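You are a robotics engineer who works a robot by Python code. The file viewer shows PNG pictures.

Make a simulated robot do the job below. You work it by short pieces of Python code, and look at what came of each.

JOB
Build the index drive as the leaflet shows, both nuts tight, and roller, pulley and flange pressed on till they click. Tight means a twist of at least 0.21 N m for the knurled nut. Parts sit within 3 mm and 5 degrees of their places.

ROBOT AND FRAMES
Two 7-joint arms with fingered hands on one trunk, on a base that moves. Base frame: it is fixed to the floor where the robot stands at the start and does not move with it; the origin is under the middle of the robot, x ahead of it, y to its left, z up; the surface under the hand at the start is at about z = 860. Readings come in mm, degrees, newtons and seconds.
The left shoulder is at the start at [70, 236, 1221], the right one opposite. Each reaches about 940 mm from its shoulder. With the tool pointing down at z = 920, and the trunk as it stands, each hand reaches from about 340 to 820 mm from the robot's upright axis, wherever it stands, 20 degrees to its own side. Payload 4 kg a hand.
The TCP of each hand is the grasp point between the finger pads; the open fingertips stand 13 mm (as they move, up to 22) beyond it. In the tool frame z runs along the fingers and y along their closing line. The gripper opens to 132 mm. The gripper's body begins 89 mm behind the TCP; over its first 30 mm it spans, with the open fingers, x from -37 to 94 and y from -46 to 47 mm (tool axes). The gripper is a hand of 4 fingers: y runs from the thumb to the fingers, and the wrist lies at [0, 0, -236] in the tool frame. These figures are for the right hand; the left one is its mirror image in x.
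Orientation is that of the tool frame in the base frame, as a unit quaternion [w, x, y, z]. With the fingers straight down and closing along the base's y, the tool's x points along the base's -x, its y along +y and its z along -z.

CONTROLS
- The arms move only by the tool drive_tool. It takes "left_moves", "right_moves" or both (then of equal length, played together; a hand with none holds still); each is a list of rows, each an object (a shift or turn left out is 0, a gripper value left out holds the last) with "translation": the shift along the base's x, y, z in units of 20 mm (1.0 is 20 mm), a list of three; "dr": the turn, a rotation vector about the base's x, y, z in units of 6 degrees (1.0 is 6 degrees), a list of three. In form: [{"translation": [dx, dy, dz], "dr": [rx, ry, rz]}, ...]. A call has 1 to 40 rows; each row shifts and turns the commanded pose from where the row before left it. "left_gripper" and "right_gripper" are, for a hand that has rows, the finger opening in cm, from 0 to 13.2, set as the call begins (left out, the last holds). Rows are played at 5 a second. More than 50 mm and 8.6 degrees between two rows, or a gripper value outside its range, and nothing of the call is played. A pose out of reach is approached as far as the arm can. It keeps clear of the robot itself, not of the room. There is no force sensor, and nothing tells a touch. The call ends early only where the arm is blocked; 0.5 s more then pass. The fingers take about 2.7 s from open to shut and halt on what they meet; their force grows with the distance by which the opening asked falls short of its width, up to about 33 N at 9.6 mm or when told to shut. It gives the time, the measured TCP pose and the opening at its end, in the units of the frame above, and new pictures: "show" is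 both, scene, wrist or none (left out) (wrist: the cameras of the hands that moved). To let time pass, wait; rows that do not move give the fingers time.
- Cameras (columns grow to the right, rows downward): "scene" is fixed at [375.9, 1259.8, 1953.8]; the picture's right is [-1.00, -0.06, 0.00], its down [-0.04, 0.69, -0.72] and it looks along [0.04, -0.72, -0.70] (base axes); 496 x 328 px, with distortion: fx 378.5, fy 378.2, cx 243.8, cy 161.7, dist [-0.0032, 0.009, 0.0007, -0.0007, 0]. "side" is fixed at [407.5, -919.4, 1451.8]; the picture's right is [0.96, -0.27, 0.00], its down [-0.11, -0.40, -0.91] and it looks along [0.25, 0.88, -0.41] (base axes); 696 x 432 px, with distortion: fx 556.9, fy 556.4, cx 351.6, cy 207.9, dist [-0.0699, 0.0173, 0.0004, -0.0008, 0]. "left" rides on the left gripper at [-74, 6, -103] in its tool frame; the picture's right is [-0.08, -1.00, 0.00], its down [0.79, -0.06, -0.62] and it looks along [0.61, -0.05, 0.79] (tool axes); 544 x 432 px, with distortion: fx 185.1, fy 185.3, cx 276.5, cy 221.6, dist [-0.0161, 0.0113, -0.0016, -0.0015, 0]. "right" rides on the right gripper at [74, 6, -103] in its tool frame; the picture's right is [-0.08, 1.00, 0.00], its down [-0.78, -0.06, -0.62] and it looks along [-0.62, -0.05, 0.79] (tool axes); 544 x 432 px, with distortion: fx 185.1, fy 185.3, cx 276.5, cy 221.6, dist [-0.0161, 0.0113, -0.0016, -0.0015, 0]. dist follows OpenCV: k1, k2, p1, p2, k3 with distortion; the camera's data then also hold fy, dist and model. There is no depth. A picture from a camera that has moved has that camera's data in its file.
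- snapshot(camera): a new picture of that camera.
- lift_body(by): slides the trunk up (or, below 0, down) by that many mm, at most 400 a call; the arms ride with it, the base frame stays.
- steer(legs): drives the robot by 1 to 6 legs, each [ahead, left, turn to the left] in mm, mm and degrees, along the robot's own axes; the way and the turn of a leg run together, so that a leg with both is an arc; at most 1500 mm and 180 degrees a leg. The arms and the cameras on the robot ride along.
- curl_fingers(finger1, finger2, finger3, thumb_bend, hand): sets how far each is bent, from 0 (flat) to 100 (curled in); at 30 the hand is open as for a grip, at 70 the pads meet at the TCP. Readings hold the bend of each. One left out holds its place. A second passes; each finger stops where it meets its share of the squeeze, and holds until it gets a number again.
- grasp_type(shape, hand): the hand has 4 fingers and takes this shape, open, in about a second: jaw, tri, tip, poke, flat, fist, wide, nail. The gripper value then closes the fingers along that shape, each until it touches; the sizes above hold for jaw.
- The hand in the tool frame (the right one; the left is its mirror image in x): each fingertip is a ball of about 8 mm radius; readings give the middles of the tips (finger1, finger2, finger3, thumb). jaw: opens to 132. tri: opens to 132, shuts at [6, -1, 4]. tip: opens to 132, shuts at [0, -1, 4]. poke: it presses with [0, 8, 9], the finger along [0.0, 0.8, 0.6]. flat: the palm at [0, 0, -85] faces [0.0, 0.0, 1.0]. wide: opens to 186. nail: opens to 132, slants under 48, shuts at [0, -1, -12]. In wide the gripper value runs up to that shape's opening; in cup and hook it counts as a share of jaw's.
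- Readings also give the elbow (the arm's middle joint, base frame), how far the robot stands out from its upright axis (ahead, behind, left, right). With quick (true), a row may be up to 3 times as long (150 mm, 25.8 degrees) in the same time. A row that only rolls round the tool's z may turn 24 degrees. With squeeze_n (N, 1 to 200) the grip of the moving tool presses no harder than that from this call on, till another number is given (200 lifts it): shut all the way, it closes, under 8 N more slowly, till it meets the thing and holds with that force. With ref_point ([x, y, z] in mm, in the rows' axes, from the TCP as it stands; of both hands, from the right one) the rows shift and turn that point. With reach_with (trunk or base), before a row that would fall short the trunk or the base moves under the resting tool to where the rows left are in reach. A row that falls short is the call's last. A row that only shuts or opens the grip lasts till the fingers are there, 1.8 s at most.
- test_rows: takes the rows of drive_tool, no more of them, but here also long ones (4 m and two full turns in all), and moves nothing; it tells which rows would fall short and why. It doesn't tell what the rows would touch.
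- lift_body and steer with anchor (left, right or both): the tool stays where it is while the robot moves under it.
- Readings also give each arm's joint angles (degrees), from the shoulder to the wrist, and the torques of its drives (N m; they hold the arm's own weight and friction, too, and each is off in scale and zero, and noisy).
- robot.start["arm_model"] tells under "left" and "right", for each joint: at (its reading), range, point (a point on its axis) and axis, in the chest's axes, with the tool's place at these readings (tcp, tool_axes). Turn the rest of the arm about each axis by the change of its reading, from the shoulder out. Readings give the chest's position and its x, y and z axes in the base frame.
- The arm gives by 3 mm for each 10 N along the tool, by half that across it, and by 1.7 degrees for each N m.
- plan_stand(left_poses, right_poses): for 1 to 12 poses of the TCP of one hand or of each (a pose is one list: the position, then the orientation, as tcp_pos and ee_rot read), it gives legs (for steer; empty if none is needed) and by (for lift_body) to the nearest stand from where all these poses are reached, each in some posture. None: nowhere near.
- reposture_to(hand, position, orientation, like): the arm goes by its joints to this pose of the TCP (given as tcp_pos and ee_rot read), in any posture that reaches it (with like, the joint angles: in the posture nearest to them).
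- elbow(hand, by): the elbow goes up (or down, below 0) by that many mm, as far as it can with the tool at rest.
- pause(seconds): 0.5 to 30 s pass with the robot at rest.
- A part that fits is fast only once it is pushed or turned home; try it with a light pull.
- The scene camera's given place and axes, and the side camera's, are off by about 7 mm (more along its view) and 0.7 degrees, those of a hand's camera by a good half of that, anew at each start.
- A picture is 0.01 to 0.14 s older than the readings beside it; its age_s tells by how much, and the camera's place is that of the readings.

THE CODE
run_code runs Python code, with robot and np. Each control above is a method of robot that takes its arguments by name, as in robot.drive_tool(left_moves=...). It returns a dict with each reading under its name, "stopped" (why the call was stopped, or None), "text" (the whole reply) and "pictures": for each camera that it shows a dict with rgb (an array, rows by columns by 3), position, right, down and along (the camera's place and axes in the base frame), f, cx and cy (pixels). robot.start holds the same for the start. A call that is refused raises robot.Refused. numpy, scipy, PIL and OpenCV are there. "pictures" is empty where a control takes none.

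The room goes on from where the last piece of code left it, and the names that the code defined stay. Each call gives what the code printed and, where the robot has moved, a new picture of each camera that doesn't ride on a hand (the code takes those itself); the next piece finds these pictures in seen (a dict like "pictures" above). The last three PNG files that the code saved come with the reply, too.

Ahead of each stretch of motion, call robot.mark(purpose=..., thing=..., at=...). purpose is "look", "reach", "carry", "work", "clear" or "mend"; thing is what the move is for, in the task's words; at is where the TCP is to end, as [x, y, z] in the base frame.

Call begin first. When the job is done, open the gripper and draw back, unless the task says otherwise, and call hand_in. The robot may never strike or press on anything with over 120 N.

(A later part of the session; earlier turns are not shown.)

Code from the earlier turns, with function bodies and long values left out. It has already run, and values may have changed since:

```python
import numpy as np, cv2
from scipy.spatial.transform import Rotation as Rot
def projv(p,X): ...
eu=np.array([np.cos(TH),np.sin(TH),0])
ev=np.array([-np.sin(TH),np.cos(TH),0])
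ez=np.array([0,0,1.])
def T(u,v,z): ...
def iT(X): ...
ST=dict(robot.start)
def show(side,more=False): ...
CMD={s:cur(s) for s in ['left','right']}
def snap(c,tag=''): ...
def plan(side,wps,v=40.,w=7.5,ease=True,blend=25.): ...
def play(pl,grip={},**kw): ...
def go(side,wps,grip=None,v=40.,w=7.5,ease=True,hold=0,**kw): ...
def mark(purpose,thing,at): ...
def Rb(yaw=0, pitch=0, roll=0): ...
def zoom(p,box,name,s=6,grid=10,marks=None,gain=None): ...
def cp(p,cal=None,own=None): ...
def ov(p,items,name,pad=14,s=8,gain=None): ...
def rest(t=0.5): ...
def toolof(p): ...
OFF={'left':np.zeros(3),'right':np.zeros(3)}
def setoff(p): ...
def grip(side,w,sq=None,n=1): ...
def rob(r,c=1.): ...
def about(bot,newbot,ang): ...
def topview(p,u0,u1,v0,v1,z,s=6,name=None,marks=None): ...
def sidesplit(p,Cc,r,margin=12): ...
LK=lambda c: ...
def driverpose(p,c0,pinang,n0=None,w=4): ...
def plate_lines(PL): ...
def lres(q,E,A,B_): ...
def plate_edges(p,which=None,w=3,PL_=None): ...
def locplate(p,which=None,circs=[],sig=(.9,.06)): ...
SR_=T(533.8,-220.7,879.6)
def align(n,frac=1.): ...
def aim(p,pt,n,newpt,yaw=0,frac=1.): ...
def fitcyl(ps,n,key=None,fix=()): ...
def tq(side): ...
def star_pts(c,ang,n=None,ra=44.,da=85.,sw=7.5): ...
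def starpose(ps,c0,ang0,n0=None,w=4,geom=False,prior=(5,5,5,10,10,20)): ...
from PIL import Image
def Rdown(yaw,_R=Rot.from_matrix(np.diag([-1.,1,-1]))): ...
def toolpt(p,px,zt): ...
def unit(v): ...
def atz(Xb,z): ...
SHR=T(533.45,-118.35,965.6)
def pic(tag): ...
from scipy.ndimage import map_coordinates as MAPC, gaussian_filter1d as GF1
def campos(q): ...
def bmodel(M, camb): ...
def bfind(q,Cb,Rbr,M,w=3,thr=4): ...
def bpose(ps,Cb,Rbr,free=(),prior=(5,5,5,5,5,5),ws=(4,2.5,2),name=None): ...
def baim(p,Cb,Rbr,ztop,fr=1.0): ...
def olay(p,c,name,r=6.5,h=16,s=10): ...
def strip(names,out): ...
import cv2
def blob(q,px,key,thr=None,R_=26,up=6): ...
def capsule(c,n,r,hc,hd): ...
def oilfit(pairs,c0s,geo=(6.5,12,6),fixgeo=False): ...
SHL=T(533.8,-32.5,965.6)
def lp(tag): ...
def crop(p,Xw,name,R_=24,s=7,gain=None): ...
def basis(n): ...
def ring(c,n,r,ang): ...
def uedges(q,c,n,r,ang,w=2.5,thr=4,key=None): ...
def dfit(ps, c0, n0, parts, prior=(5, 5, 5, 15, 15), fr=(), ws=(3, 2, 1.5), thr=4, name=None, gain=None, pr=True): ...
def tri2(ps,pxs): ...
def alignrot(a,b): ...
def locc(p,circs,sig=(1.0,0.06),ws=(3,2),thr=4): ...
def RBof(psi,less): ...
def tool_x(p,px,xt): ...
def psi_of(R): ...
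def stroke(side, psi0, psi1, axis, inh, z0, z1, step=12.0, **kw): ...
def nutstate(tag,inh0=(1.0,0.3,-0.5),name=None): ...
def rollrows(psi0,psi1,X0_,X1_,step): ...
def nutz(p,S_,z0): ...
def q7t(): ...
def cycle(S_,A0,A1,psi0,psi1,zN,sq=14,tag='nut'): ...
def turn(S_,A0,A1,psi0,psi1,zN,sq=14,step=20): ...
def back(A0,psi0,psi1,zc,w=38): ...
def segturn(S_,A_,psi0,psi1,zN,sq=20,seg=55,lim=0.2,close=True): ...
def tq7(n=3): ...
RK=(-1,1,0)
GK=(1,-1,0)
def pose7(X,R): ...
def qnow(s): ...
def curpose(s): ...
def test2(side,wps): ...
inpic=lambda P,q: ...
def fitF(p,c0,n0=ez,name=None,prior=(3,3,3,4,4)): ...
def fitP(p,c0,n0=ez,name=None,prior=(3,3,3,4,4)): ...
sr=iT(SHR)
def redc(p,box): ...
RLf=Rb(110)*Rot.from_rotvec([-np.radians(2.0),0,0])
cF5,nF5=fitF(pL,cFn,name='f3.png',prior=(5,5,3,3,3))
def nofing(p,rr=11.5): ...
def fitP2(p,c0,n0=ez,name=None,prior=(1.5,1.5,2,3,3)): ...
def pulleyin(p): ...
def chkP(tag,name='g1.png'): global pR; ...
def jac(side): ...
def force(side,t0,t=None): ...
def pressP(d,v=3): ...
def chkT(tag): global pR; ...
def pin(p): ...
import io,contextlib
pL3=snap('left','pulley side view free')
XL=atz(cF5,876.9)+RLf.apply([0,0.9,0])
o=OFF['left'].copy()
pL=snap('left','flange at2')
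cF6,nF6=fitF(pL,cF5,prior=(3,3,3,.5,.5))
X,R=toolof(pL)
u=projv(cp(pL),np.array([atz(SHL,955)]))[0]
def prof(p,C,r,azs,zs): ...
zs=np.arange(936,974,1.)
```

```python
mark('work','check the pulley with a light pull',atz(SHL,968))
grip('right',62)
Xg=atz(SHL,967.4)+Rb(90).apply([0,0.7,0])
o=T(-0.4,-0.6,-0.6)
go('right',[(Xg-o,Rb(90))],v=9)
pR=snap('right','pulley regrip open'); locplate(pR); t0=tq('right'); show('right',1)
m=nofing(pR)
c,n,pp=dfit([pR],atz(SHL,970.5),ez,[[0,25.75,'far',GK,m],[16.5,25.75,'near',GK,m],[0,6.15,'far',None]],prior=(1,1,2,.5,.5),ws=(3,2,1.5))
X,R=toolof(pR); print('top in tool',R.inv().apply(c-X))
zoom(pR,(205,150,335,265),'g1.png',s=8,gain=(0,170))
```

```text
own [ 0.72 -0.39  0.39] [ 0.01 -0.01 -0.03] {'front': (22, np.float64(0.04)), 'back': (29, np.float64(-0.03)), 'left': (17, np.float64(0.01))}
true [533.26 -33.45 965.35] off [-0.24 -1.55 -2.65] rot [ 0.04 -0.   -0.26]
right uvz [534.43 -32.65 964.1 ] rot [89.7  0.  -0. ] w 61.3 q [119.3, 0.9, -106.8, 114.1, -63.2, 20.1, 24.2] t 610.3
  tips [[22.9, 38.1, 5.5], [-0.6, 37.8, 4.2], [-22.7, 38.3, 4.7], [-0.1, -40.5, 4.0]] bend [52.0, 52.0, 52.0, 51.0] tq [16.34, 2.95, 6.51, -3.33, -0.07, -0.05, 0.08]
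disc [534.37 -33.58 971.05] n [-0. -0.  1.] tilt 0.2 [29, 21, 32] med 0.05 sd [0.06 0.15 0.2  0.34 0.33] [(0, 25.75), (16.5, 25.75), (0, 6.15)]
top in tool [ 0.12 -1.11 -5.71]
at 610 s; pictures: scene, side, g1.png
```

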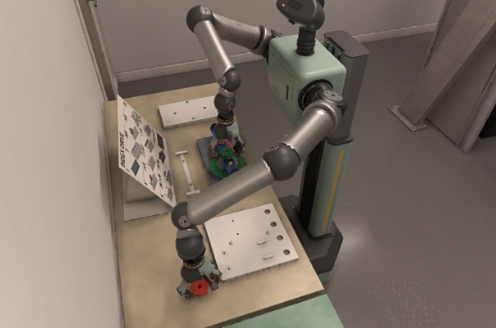

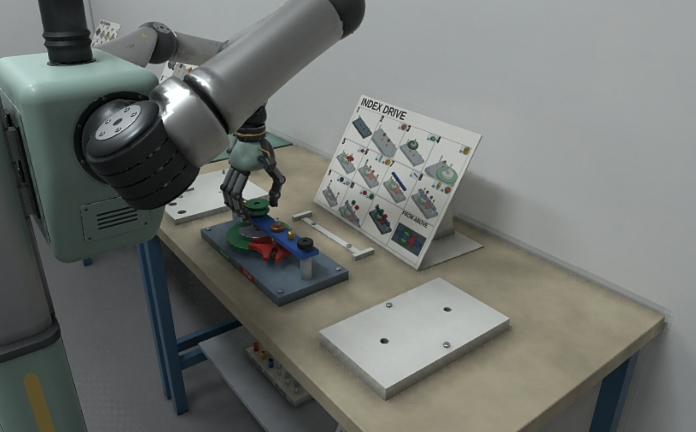

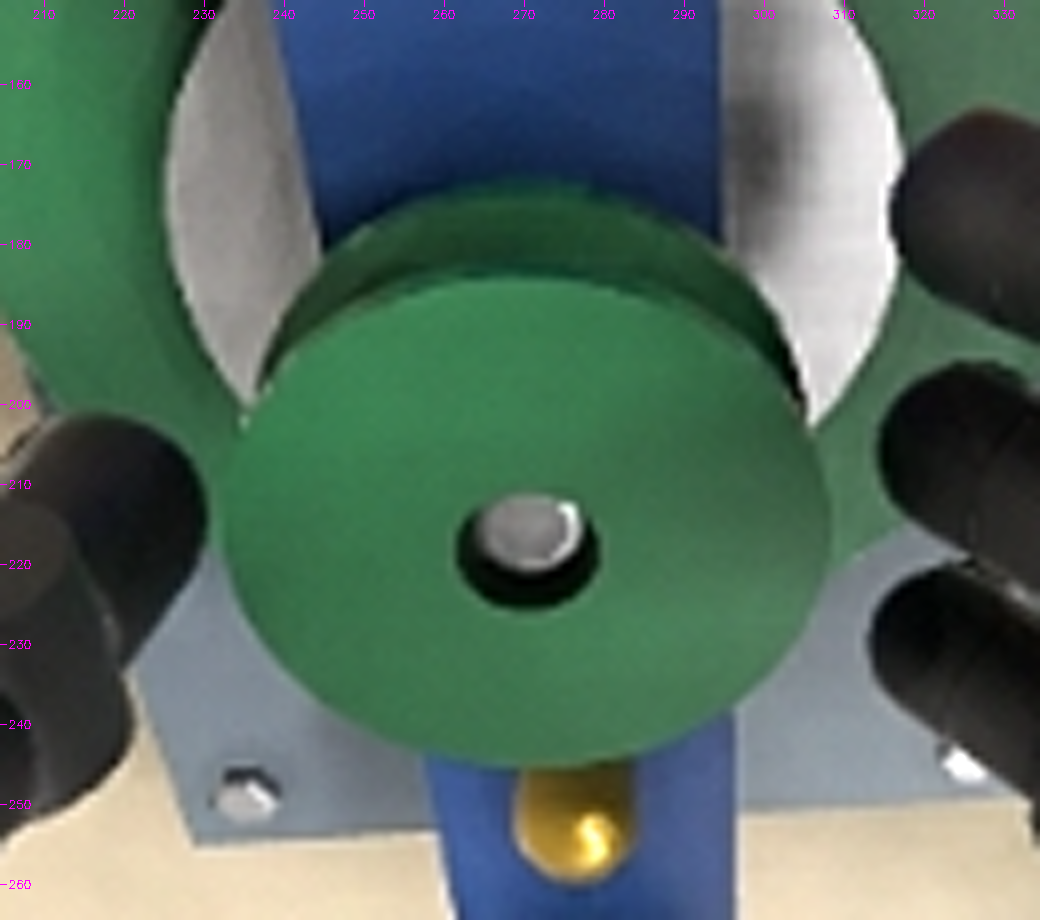

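```python
X,R=CMD['right']
go('right',[(X+2.0*ez+0.4*eu,R)],v=4)
t0=tq('right'); pa=snap('right','pulley regrip open2'); locplate(pa)
grip('right',0,12)
print(force('right',t0)); pb=snap('right','pulley regrip'); locplate(pb); show('right',1)
X,R=CMD['right']
go('right',[(X+2.2*ez,R)],v=2)
pR=snap('right','pulley light pull'); locplate(pR); show('right',1); print(force('right',t0))
A=np.hstack([zoom(p,(250,195,295,240),None,s=10,gain=(0,170)) for p in (pa,pb,pR)]); Image.fromarray(A).save('g1.png')
```

```text
own [ 0.2  -0.03 -0.39] [-0. -0. -0.] {'front': (21, np.float64(-0.01)), 'back': (29, np.float64(-0.0)), 'left': (17, np.float64(-0.07))}
true [533.54 -33.58 967.74] off [-0.36 -1.68 -2.26] rot [ 0.09 -0.1  -0.24]
(array([-0.45,  0.21,  1.52]), array([-0.29,  0.75, -0.07,  0.04,  0.02,  0.01,  0.  ]))
own [ 0.21  0.16 -0.5 ] [-0.   -0.   -0.01] {'front': (21, np.float64(-0.06)), 'back': (26, np.float64(-0.0)), 'left': (14, np.float64(-0.02))}
true [533.76 -33.39 967.41] off [-0.14 -1.49 -2.59] rot [ 0.08 -0.1  -0.24]
right uvz [533.76 -32.17 967.1 ] rot [89.69  0.03  0.16] w 44.7 q [119.5, 1.1, -106.6, 114.0, -63.3, 20.3, 24.1] t 612.2
  tips [[22.8, 23.6, 4.9], [0.0, 33.1, 5.3], [-23.1, 24.7, 5.4], [0.1, -34.7, 2.4]] bend [60.0, 55.0, 60.0, 54.0] tq [15.97, 3.18, 6.62, -3.48, -0.05, 0.04, 0.05]
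own [ 0.01 -0.32 -0.45] [ 0.01  0.   -0.01] {'front': (21, np.float64(-0.02)), 'back': (25, np.float64(-0.02)), 'left': (12, np.float64(-0.01))}
true [534.1  -33.54 969.29] off [ 0.2  -1.64 -2.91] rot [ 0.11 -0.02 -0.27]
right uvz [533.99 -32.69 970.  ] rot [89.79  0.   -0.  ] w 40.6 q [119.7, 1.1, -106.4, 114.0, -63.5, 20.6, 24.1] t 613.1
  tips [[24.0, 21.3, 4.8], [0.4, 30.9, 4.6], [-23.1, 21.7, 4.9], [0.2, -32.7, 3.6]] bend [62.0, 56.0, 62.0, 56.0] tq [16.92, 2.4, 7.51, -3.56, 0.13, -0.12, 0.08]
(array([-0.21,  1.06,  3.05]), array([ 0.14, -0.2 ,  0.14,  0.41, -0.01, -0.02,  0.03]))
at 613 s; pictures: scene, side, g1.png
```

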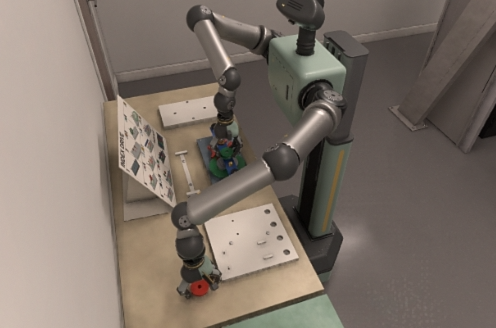

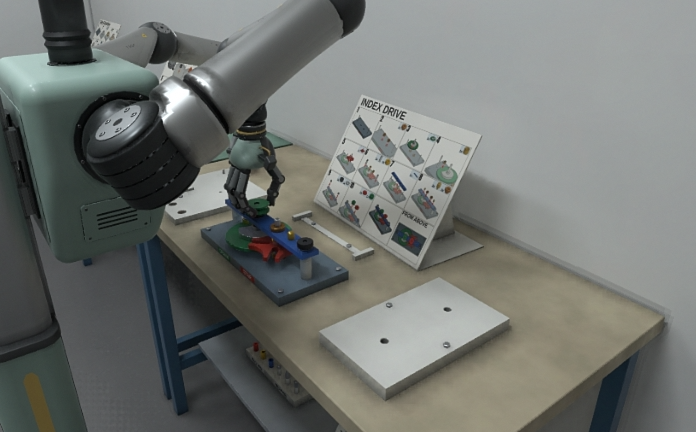

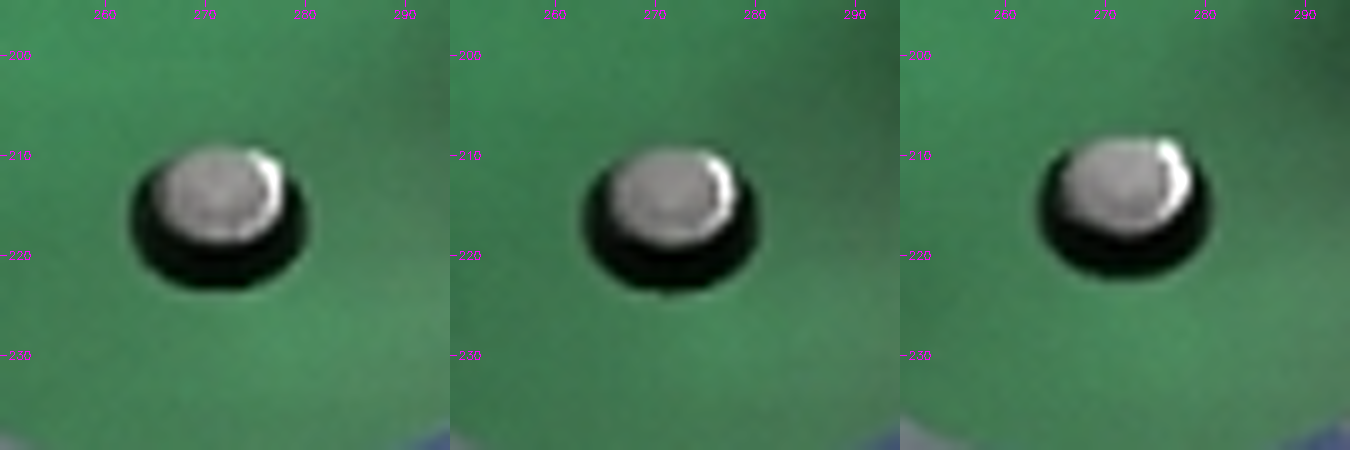

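```python
X,R=CMD['right']
go('right',[(X+1.4*ez,R)],v=2)
pc=pR
pR=snap('right','pulley light pull2'); locplate(pR); show('right',1); print(force('right',t0))
A=np.hstack([zoom(p,(250,195,295,240),None,s=10,gain=(0,170)) for p in (pb,pc,pR)]); Image.fromarray(A).save('g1.png')
for p in (pa,pb,pc,pR):
    m=nofing(p); c,n,pp=dfit([p],atz(SHL,971),ez,[[0,25.75,'far',GK,m],[16.5,25.75,'near',GK,m],[0,6.15,'far',None]],prior=(1,1,2,.3,.3),ws=(3,2,1.5))
```

```text
own [-0.5  -0.36 -0.36] [ 0.01  0.01 -0.  ] {'front': (22, np.float64(-0.01)), 'back': (25, np.float64(0.0)), 'left': (12, np.float64(-0.01))}
true [534.05 -33.43 969.82] off [ 0.15 -1.53 -3.78] rot [ 0.06  0.03 -0.28]
right uvz [534.38 -32.52 968.9 ] rot [89.79  0.   -0.  ] w 39.4 q [119.7, 1.2, -106.4, 114.0, -63.5, 20.7, 24.0] t 613.6
  tips [[22.5, 20.4, 5.6], [0.4, 30.9, 4.6], [-23.1, 21.7, 4.9], [0.2, -32.7, 3.6]] bend [63.0, 56.0, 62.0, 56.0] tq [18.15, 4.46, 8.05, -4.86, -0.1, -0.5, 0.06]
(array([1.66, 0.96, 6.94]), array([-0.27,  0.8 , -0.03,  0.22,  0.02, -0.  ,  0.01]))
disc [534.05 -34.16 971.84] n [-0. -0.  1.] tilt 0.1 [29, 19, 31] med 0.04 sd [0.06 0.14 0.18 0.25 0.25] [(0, 25.75), (16.5, 25.75), (0, 6.15)]
disc [534.03 -34.19 971.96] n [0. 0. 1.] tilt 0.1 [18, 14, 31] med 0.05 sd [0.08 0.17 0.23 0.25 0.27] [(0, 25.75), (16.5, 25.75), (0, 6.15)]
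disc [534.2  -34.01 971.93] n [0. 0. 1.] tilt 0.2 [17, 13, 31] med 0.05 sd [0.08 0.17 0.24 0.26 0.31] [(0, 25.75), (16.5, 25.75), (0, 6.15)]
disc [534.4  -33.82 971.88] n [0. 0. 1.] tilt 0.2 [17, 13, 31] med 0.08 sd [0.08 0.19 0.26 0.26 0.31] [(0, 25.75), (16.5, 25.75), (0, 6.15)]
at 614 s; pictures: scene, side, g1.png
```

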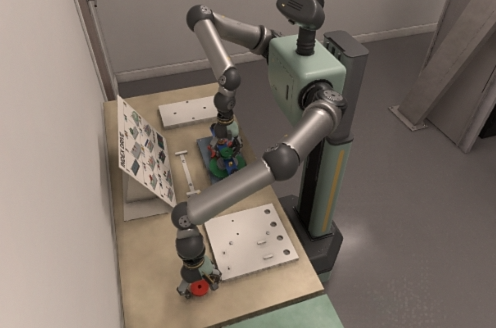

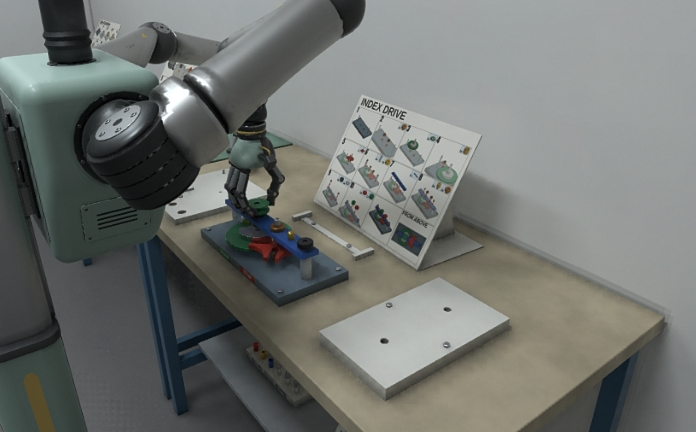

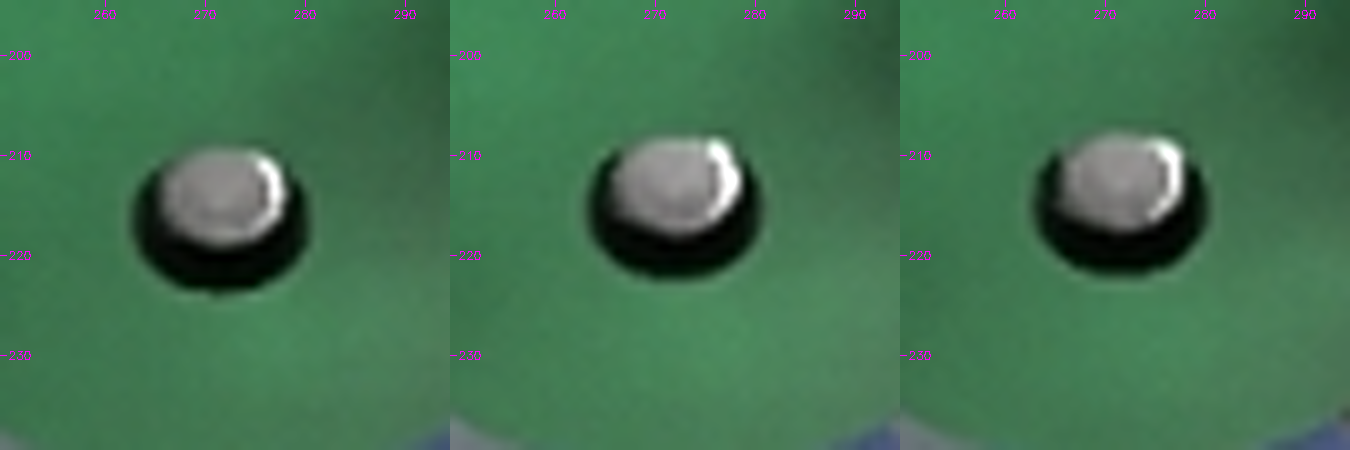

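```python
def topP(p):
    with contextlib.redirect_stdout(io.StringIO()): locplate(p)
    m=nofing(p); X,R=toolof(p)
    c,n,pp=dfit([p],X+R.apply([0.3,-0.7,-2.8]),ez,[[0,25.75,'far',GK,m],[16.5,25.75,'near',GK,m],[0,6.15,'far',None]],prior=(1,1,2,.3,.3),ws=(3,2,1.5),pr=False)
    return c[2],X[2]
ims=[]
for k in range(3):
    X,R=CMD['right']
    go('right',[(X+1.3*ez-0.1*eu,R)],v=2,**({'grip':0,'squeeze_n':25} if k==0 else {}))
    pR=snap('right','pulley pull step%d'%k); zt,zx=topP(pR); F=force('right',t0)[0]
    print(k,'cmd',CMD['right'][0][2],'tcp %.2f top %.2f'%(zx,zt),'off %.2f'%OFF['right'][2],F,ST['right_grip_width'])
    ims.append(zoom(pR,(250,195,295,240),None,s=10,gain=(0,170)))
    if zt>973: break
Image.fromarray(np.hstack(ims)).save('g1.png')
```

```text
0 cmd 974.9 tcp 969.75 top 971.94 off -5.15 [-0.04 -0.24 10.21] 38.5
1 cmd 976.1999999999999 tcp 970.65 top 972.66 off -5.55 [ 0.37  0.69 10.37] 38.4
2 cmd 977.4999999999999 tcp 975.42 top 978.12 off -2.08 [-0.66  0.79  1.41] 38.4
at 615 s; pictures: scene, side, g1.png
```

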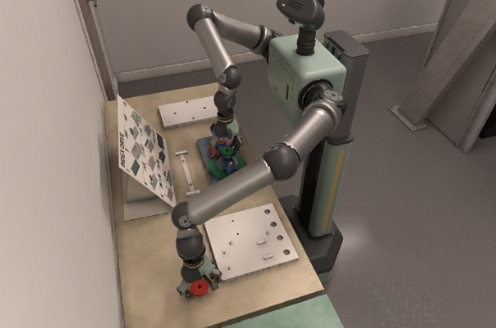

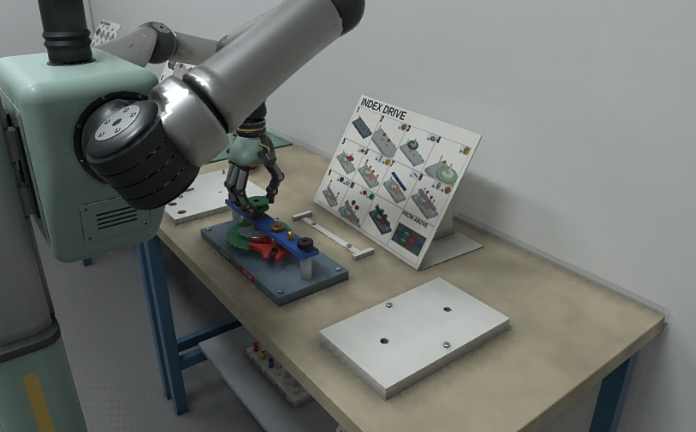

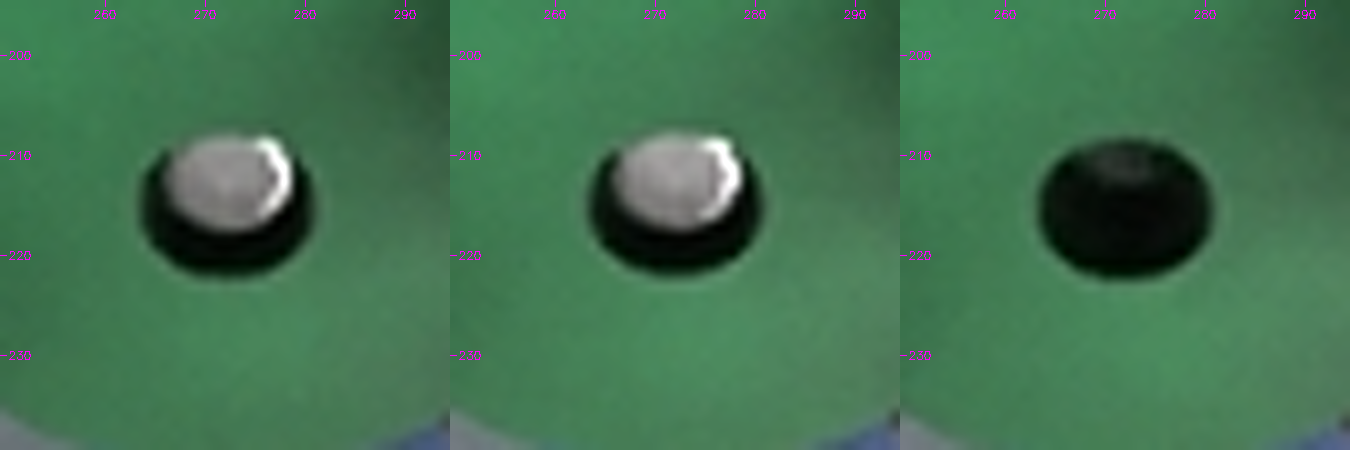

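```python
mark('mend','press the pulley home again',atz(SHL,968))
ims=[]
for zc in (971.0,968.8,964.0):
    X,R=CMD['right']; d=max(0,min(X[2],972)-zc)
    go('right',[(atz(X,zc)-0.07*d*eu-0.1*d*ev,R)],v=3)
    pR=snap('right','pulley repress %.1f'%zc); zt,zx=topP(pR); F=force('right',t0)[0]
    print('cmd',CMD['right'][0][2],'tcp %.2f top %.2f'%(zx,zt),'off %.2f'%OFF['right'][2],F,ST['right_grip_width'])
    ims.append(zoom(pR,(250,195,295,240),None,s=10,gain=(0,170)))
Image.fromarray(np.hstack(ims)).save('g1.png')
```

```text
cmd 971.0 tcp 969.82 top 972.57 off -1.18 [ 0.21 -0.02 -2.79] 38.4
cmd 968.8 tcp 968.80 top 971.91 off 0.00 [-0.1  -0.09 -7.87] 38.2
cmd 964.0 tcp 968.61 top 972.02 off 4.61 [ -0.99   0.64 -13.68] 38.3
at 617 s; pictures: scene, side, g1.png
```

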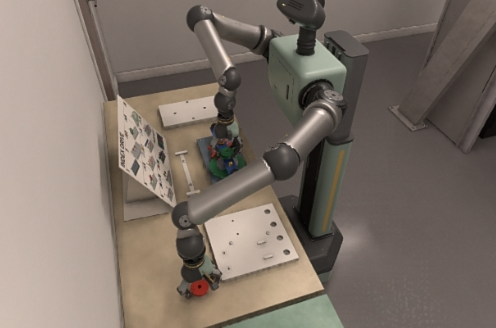

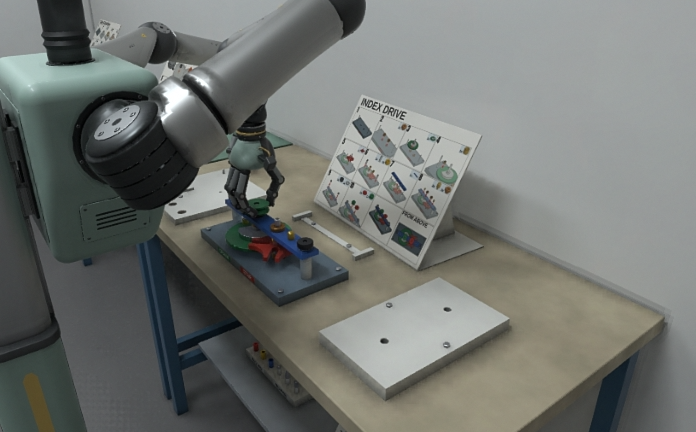

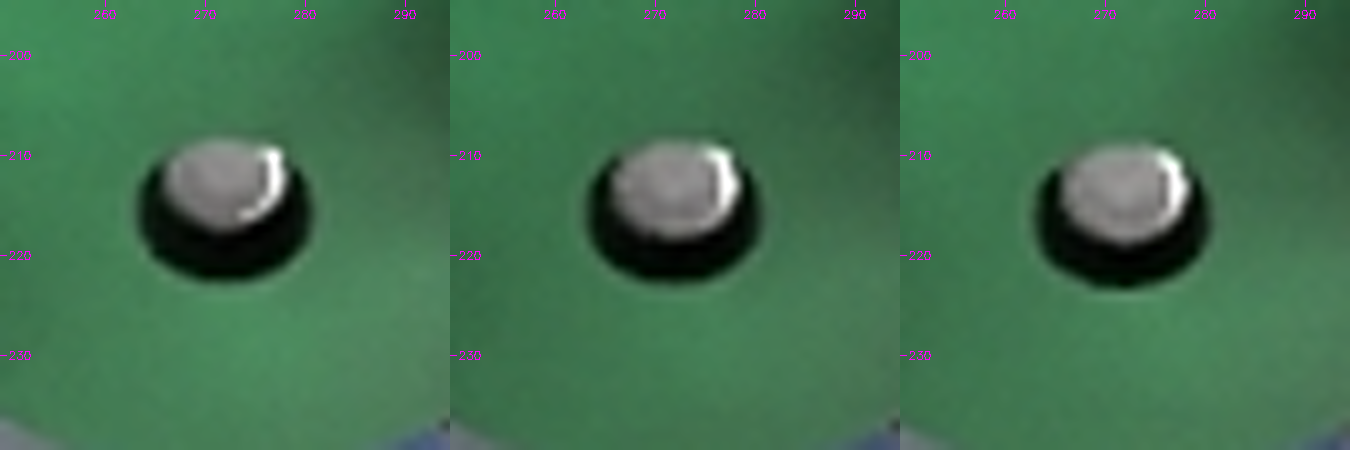

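```python
X,R=CMD['right']
go('right',[(atz(X,959.0)-0.2*eu-0.5*ev,R)],v=3)
print('press',force('right',t0)[0])
go('right',[(atz(X,971.0)+0.5*eu+0.7*ev,R),(atz(X,973.3)+0.5*eu+0.7*ev,R)],v=5)
pR=snap('right','pulley final pull'); zt,zx=topP(pR); F=force('right',t0)[0]
print('cmd',CMD['right'][0][2],'tcp %.2f top %.2f'%(zx,zt),'off %.2f'%OFF['right'][2],F,ST['right_grip_width'])
zoom(pR,(250,195,295,240),'g1.png',s=10,gain=(0,170))
```

```text
press [  1.1    2.78 -26.41]
cmd 973.3 tcp 968.83 top 971.78 off -4.47 [0.35 0.66 6.43] 38.9
at 619 s; pictures: scene, side, g1.png
```

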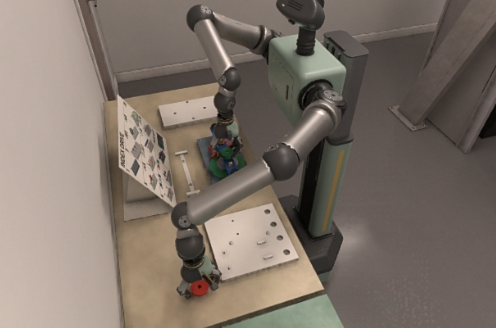

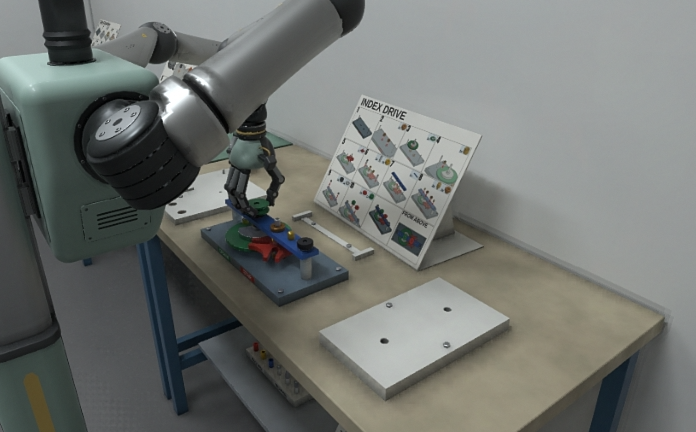

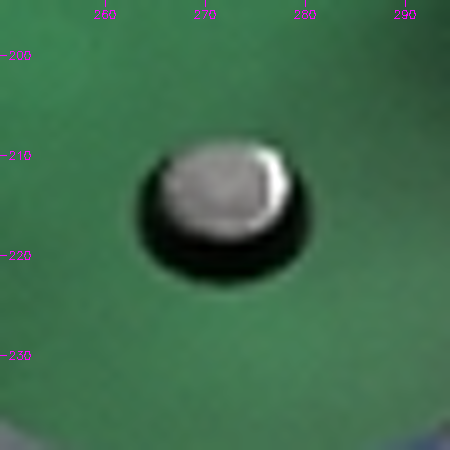

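```python
X,R=CMD['right']
mark('clear','pulley (right hand); the left hand grips the flange',T(660,-430,1030))
play({'right':[(atz(X,970.6),R)]})
play({'left':[CMD['left']],'right':[CMD['right']]},{'left':0,'right':68},squeeze_n=20)
show('left',1); show('right')
pL=snap('left','flange shut2'); setoff(pL)
def fitF2(p,c0,n0=ez,name=None,prior=(1.5,1.5,2,3,3)):
    m=nofing(p)
    return dfit([p],c0,n0,[[0,27.5,'far',RK,m],[8.0,27.5,'near',RK,m],[0,6.25,'far',None]],prior=prior,ws=(3,2,1.5),name=name)[:2]
c,n=fitF2(pL,cF6); X,R=toolof(pL); print('top in tool',R.inv().apply(c-X),R.inv().apply(n))
zoom(pL,(190,150,380,270),'j2.png',s=6,gain=(0,200))
```

```text
left uvz [758.91 435.19 877.4 ] rot [110.05   1.54  -1.19] w 46.9 q [103.9, 43.8, -134.2, 52.2, -69.4, 29.4, -60.9] t 621.5
  tips [[-23.1, 24.0, 5.9], [-0.3, 34.0, 4.7], [22.9, 23.8, 6.1], [0.4, -37.5, 4.0]] bend [60.0, 54.0, 60.0, 53.0] tq [19.77, -3.11, 5.29, -4.05, -0.04, 0.01, 0.05]
right uvz [533.87 -31.36 967.4 ] rot [89.79  0.03  0.16] w 68.4 q [119.7, 0.9, -106.9, 114.0, -62.9, 20.4, 24.2] t 621.5
true [759.9  436.28 877.21] off [ 1.12 -1.39 -0.92] rot [0.03 0.04 0.33]
disc [761.08 437.81 878.17] n [-0.01  0.01  1.  ] tilt 0.7 [18, 16, 32] med 0.02 sd [0.12 0.18 0.36 0.48 0.56] [(0, 27.5), (8.0, 27.5), (0, 6.25)]
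top in tool [-1.03 -1.6  -1.02] [-0.01  0.04 -1.  ]
at 622 s; pictures: scene, side, j2.png
```

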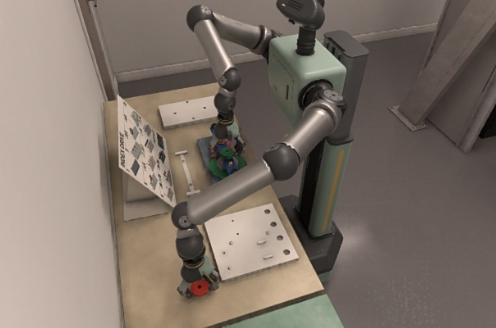

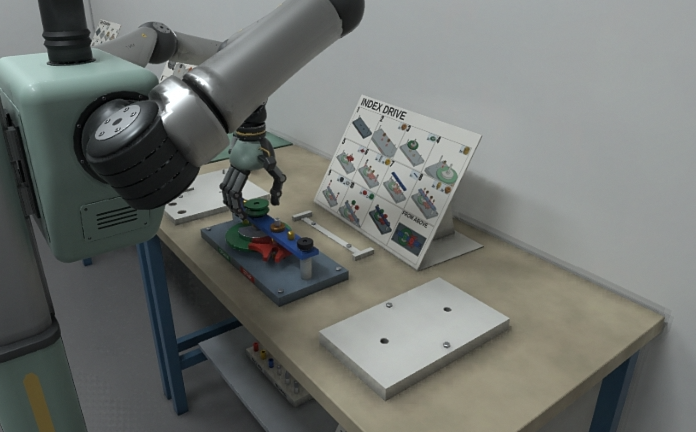

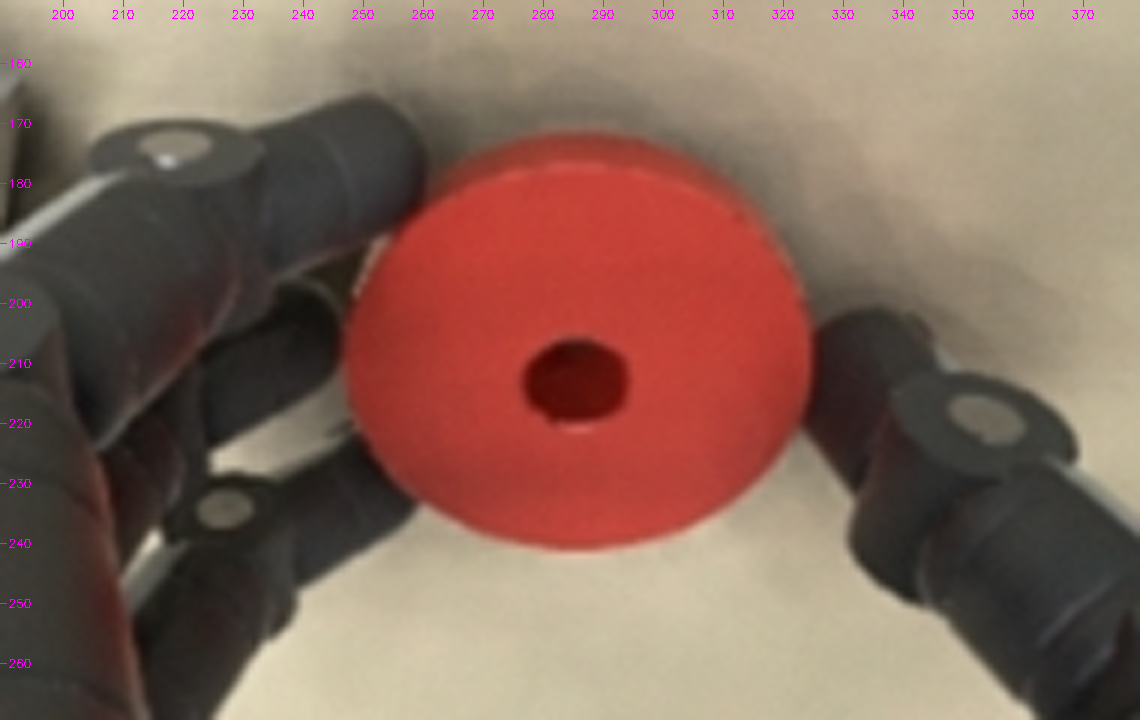

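```python
mark('carry','flange to the star shaft',T(533.5,-118.3,990))
XLc,RLc=CMD['left']; XRc,RRc=CMD['right']
pl={'left':plan('left',[(XLc+20*ez,RLc)],v=7),'right':plan('right',[(XRc+45*ez,RRc)],v=14)}
play(pl)
show('left',1)
pL=snap('left','flange lifted'); setoff(pL); X,R=toolof(pL)
c,n=fitF2(pL,X+R.apply([-1,-1.6,-1]),R.apply(unit(np.array([0,.035,-1])))); print('top in tool',R.inv().apply(c-X),R.inv().apply(n))
zoom(pL,(190,150,380,270),'j2.png',s=6,gain=(0,200))
pR=snap('right','pulley done')
Image.fromarray(cv2.resize(pR['rgb'],None,fx=2,fy=2,interpolation=cv2.INTER_CUBIC)).save('j1.png')
```

```text
left uvz [759.24 436.03 894.8 ] rot [110.05   1.65  -1.14] w 44.6 q [106.2, 43.9, -134.4, 52.7, -71.5, 29.7, -61.7] t 622.9
  tips [[-23.4, 24.5, 4.8], [0.0, 32.6, 4.6], [23.3, 23.8, 6.1], [0.2, -34.2, 3.1]] bend [61.0, 55.0, 61.0, 54.0] tq [20.37, -3.02, 5.71, -3.73, -0.12, -0.08, 0.08]
true [758.74 436.93 895.31] off [-0.05 -0.73 -2.82] rot [-0.05  0.03  0.12]
disc [758.94 438.44 897.33] n [0.   0.01 1.  ] tilt 0.4 [17, 16, 32] med 0.22 sd [0.13 0.2  0.39 0.52 0.57] [(0, 27.5), (8.0, 27.5), (0, 6.25)]
top in tool [-1.35 -0.64 -2.04] [-0.    0.03 -1.  ]
at 623 s; pictures: scene, side, j2.png, j1.png
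```

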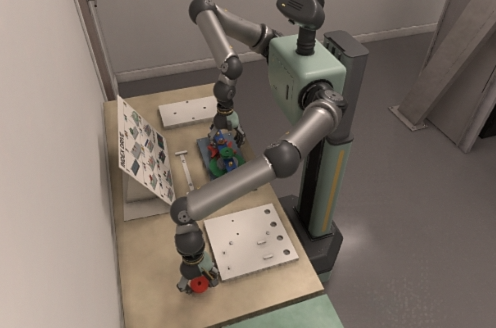

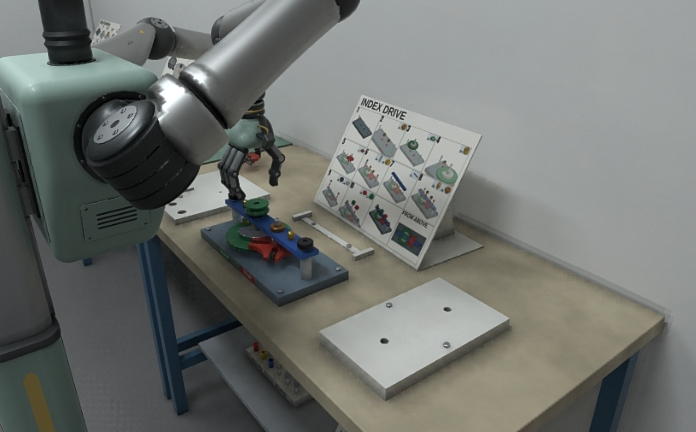

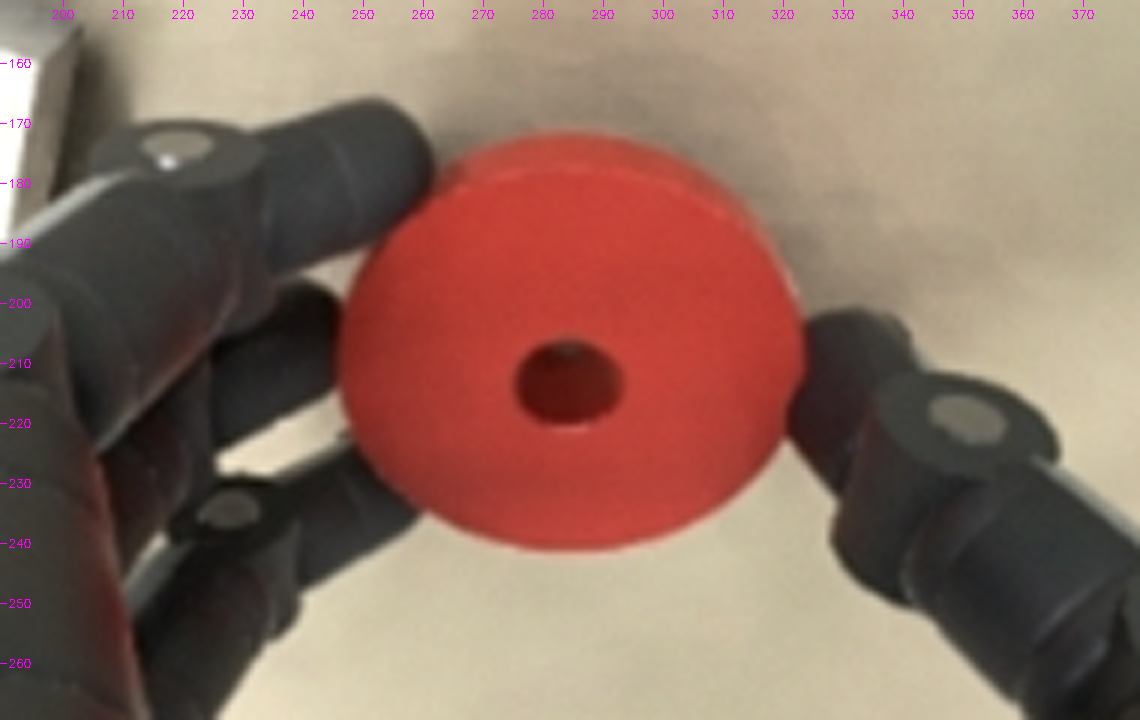

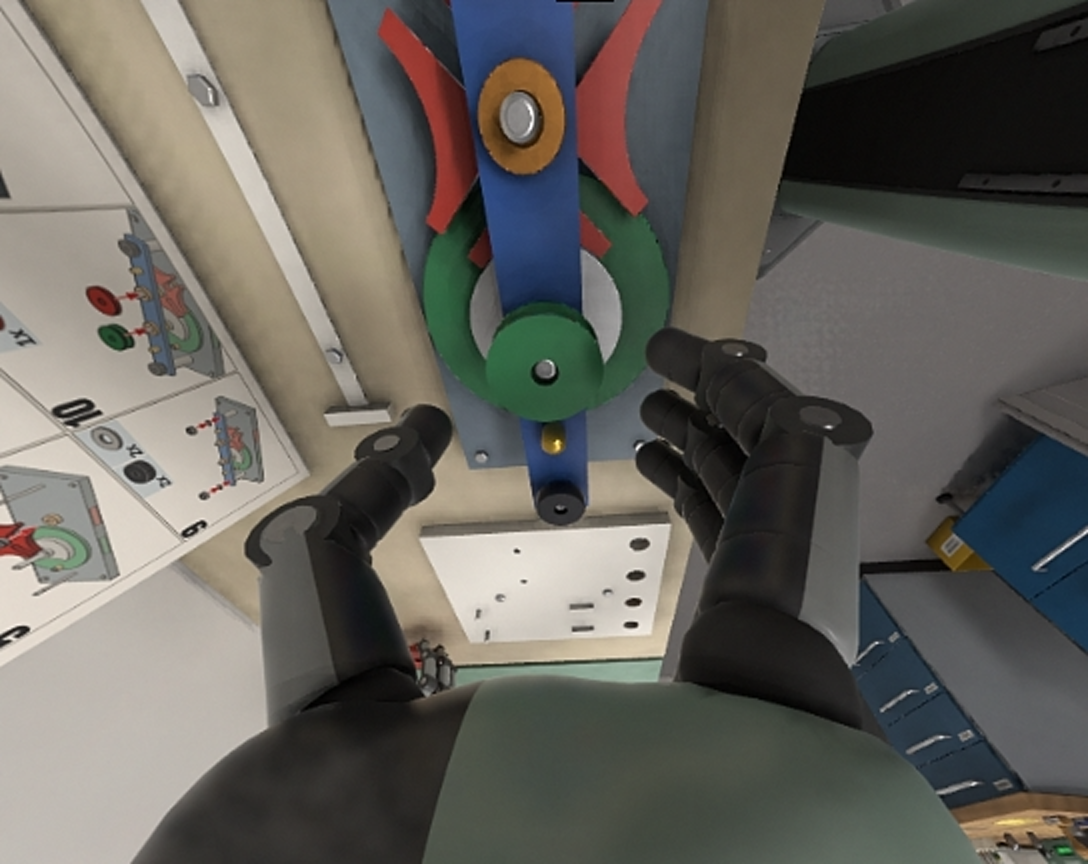

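```python
RLs=Rb(90)*Rot.from_rotvec([-np.radians(2.0),0,0])
XLh=T(sr[0],sr[1],995)+RLs.apply([0,0.7,0])
a=iT(CMD['left'][0])
roll=Rot.from_rotvec([-np.radians(2.0),0,0])
wl=[(T(a[0]-25,a[1]-40,960),Rb(108)*roll),(T(640,200,1018),Rb(100)*roll),(T(545,-85,1016),Rb(91)*roll),(XLh,RLs)]
wr=[(T(560,-200,1030),Rb(84)),(T(660,-470,1020),Rb(62))]
pl={'left':plan('left',wl,v=34),'right':plan('right',wr,v=38,w=4)}
print(len(pl['left']),len(pl['right']))
play(pl)
rest(0.5)
show('left',1);show('right')
pL=snap('left','flange over shaft2')
Image.fromarray(cv2.resize(pL['rgb'],None,fx=2,fy=2,interpolation=cv2.INTER_CUBIC)).save('e1.png')
locplate(pL); X,R=toolof(pL)
c,n=fitF2(pL,X+R.apply([-1,-0.7,-1.5]),R.apply(unit(np.array([0,.035,-1]))),name='e2.png'); print('top in tool',R.inv().apply(c-X),R.inv().apply(n))
```

```text
21 14
left uvz [ 533.15 -117.86  992.7 ] rot [90.05  1.91 -0.36] w 44.2 q [121.4, 7.7, -104.9, 117.7, -65.6, 24.4, 20.5] t 628.9
  tips [[-23.4, 24.5, 4.8], [0.0, 32.6, 4.6], [23.3, 23.8, 6.1], [0.2, -34.2, 3.1]] bend [61.0, 55.0, 61.0, 54.0] tq [15.92, 3.28, 7.76, -3.24, 0.01, 0.02, 0.06]
right uvz [ 660.2  -471.71 1017.1 ] rot [61.79 -0.26  0.23] w 68.2 q [133.2, 55.9, -130.1, 104.9, -81.4, 20.8, -19.1] t 628.9
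own [ 0.38 -0.47 -0.02] [-0.01  0.01 -0.  ] {'front': (27, np.float64(-0.06)), 'back': (34, np.float64(0.04)), 'right': (6, np.float64(-0.04))}
true [ 533.43 -118.82  994.17] off [ 0.68 -0.47 -0.85] rot [ 0.21 -0.06  0.05]
disc [ 534.2  -116.95  996.93] n [0.01 0.01 1.  ] tilt 0.9 [16, 12, 31] med 0.21 sd [0.1  0.26 0.45 0.57 0.62] [(0, 27.5), (8.0, 27.5), (0, 6.25)]
top in tool [-1.88 -0.68 -2.78] [-0.01  0.02 -1.  ]
at 629 s; pictures: scene, side, e1.png, e2.png
```

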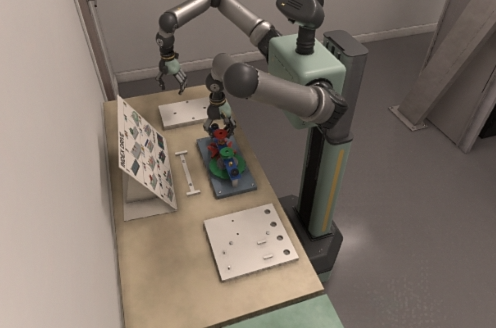

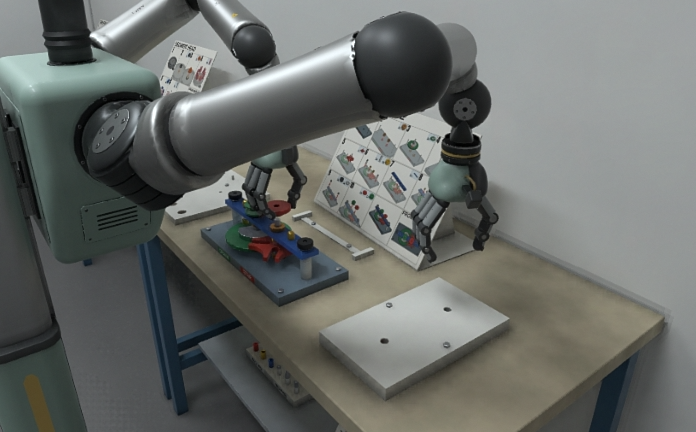

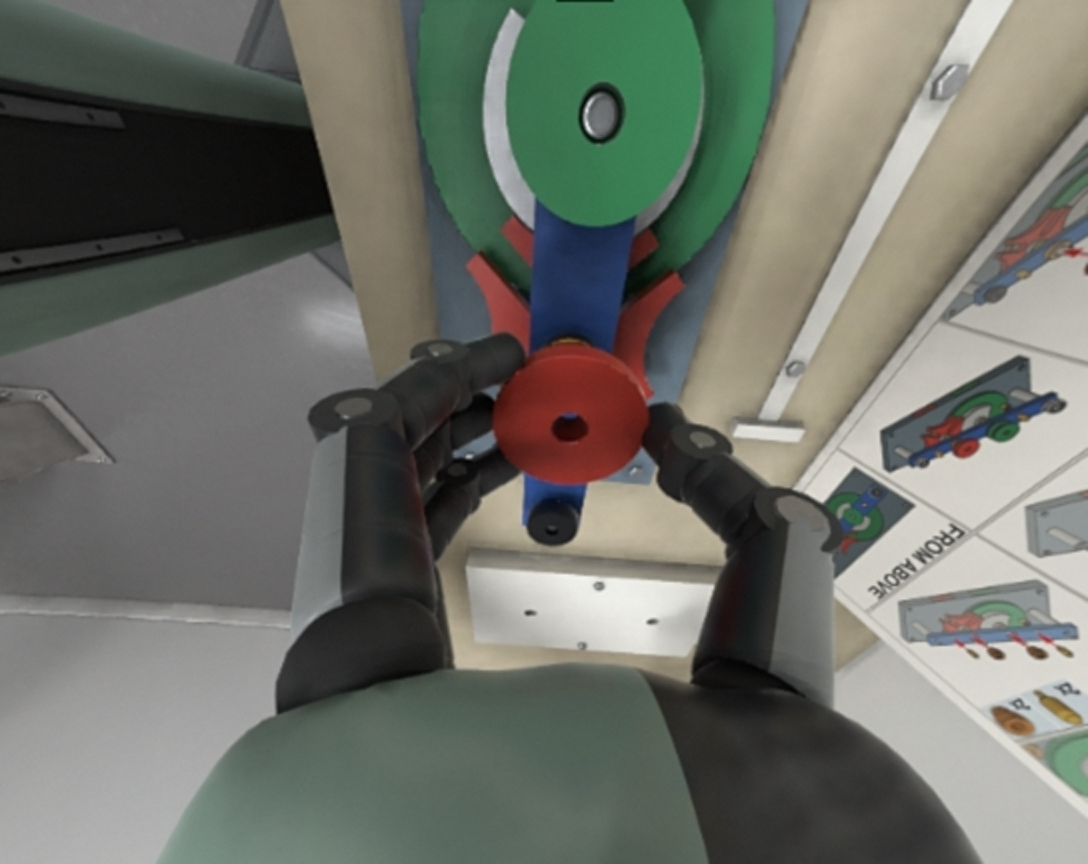

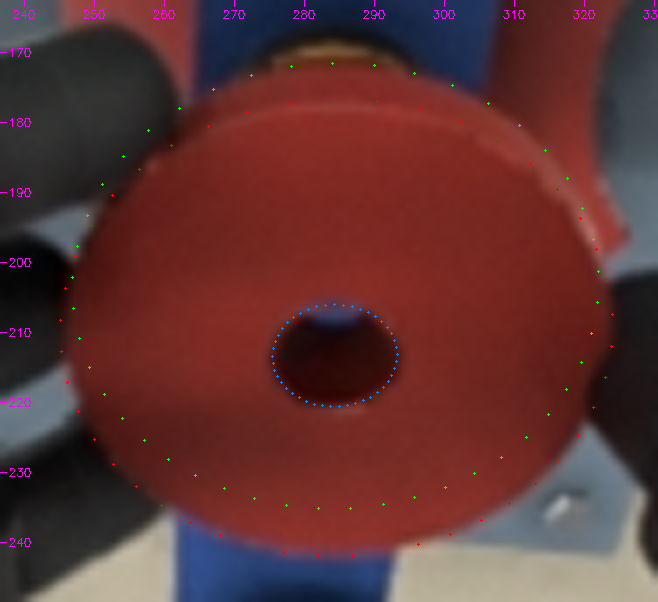

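```python
c1,_,_=dfit([pL],atz(SHL,970),ez,[[0,6.15,'all',(0,1,0)],[0,26,'all',GK,lambda P,q:projv(q,P)[:,1]>50]],prior=(2,2,1,.05,.05),ws=(3,2),name='e1.png')
c2,_,_=dfit([pL],atz(SR_,959),ez,[[0,15,'far',(1,1,1)]],prior=(2,2,.3,.05,.05),ws=(3,2),name='e2.png')
print(iT(c1-SHL),iT(c2-SR_))
ov(pL,[(atz(SHR,950),14.8),(atz(SHR,942),14.8)],'e3.png',s=14,gain=(0,150))
```

```text
disc [534.23 -32.44 969.71] n [-0.  0.  1.] tilt 0.0 [60, 32] med 0.24 sd [0.04 0.03 0.22 0.05 0.05] [(0, 6.15), (0, 26)]
disc [ 533.98 -220.46  959.01] n [0. 0. 1.] tilt 0.0 [32] med 0.02 sd [0.13 0.43 0.29 0.05 0.05] [(0, 15)]
[0.43 0.06 4.11] [ 0.18  0.24 79.41]
at 629 s; pictures: e1.png, e2.png, e3.png
```

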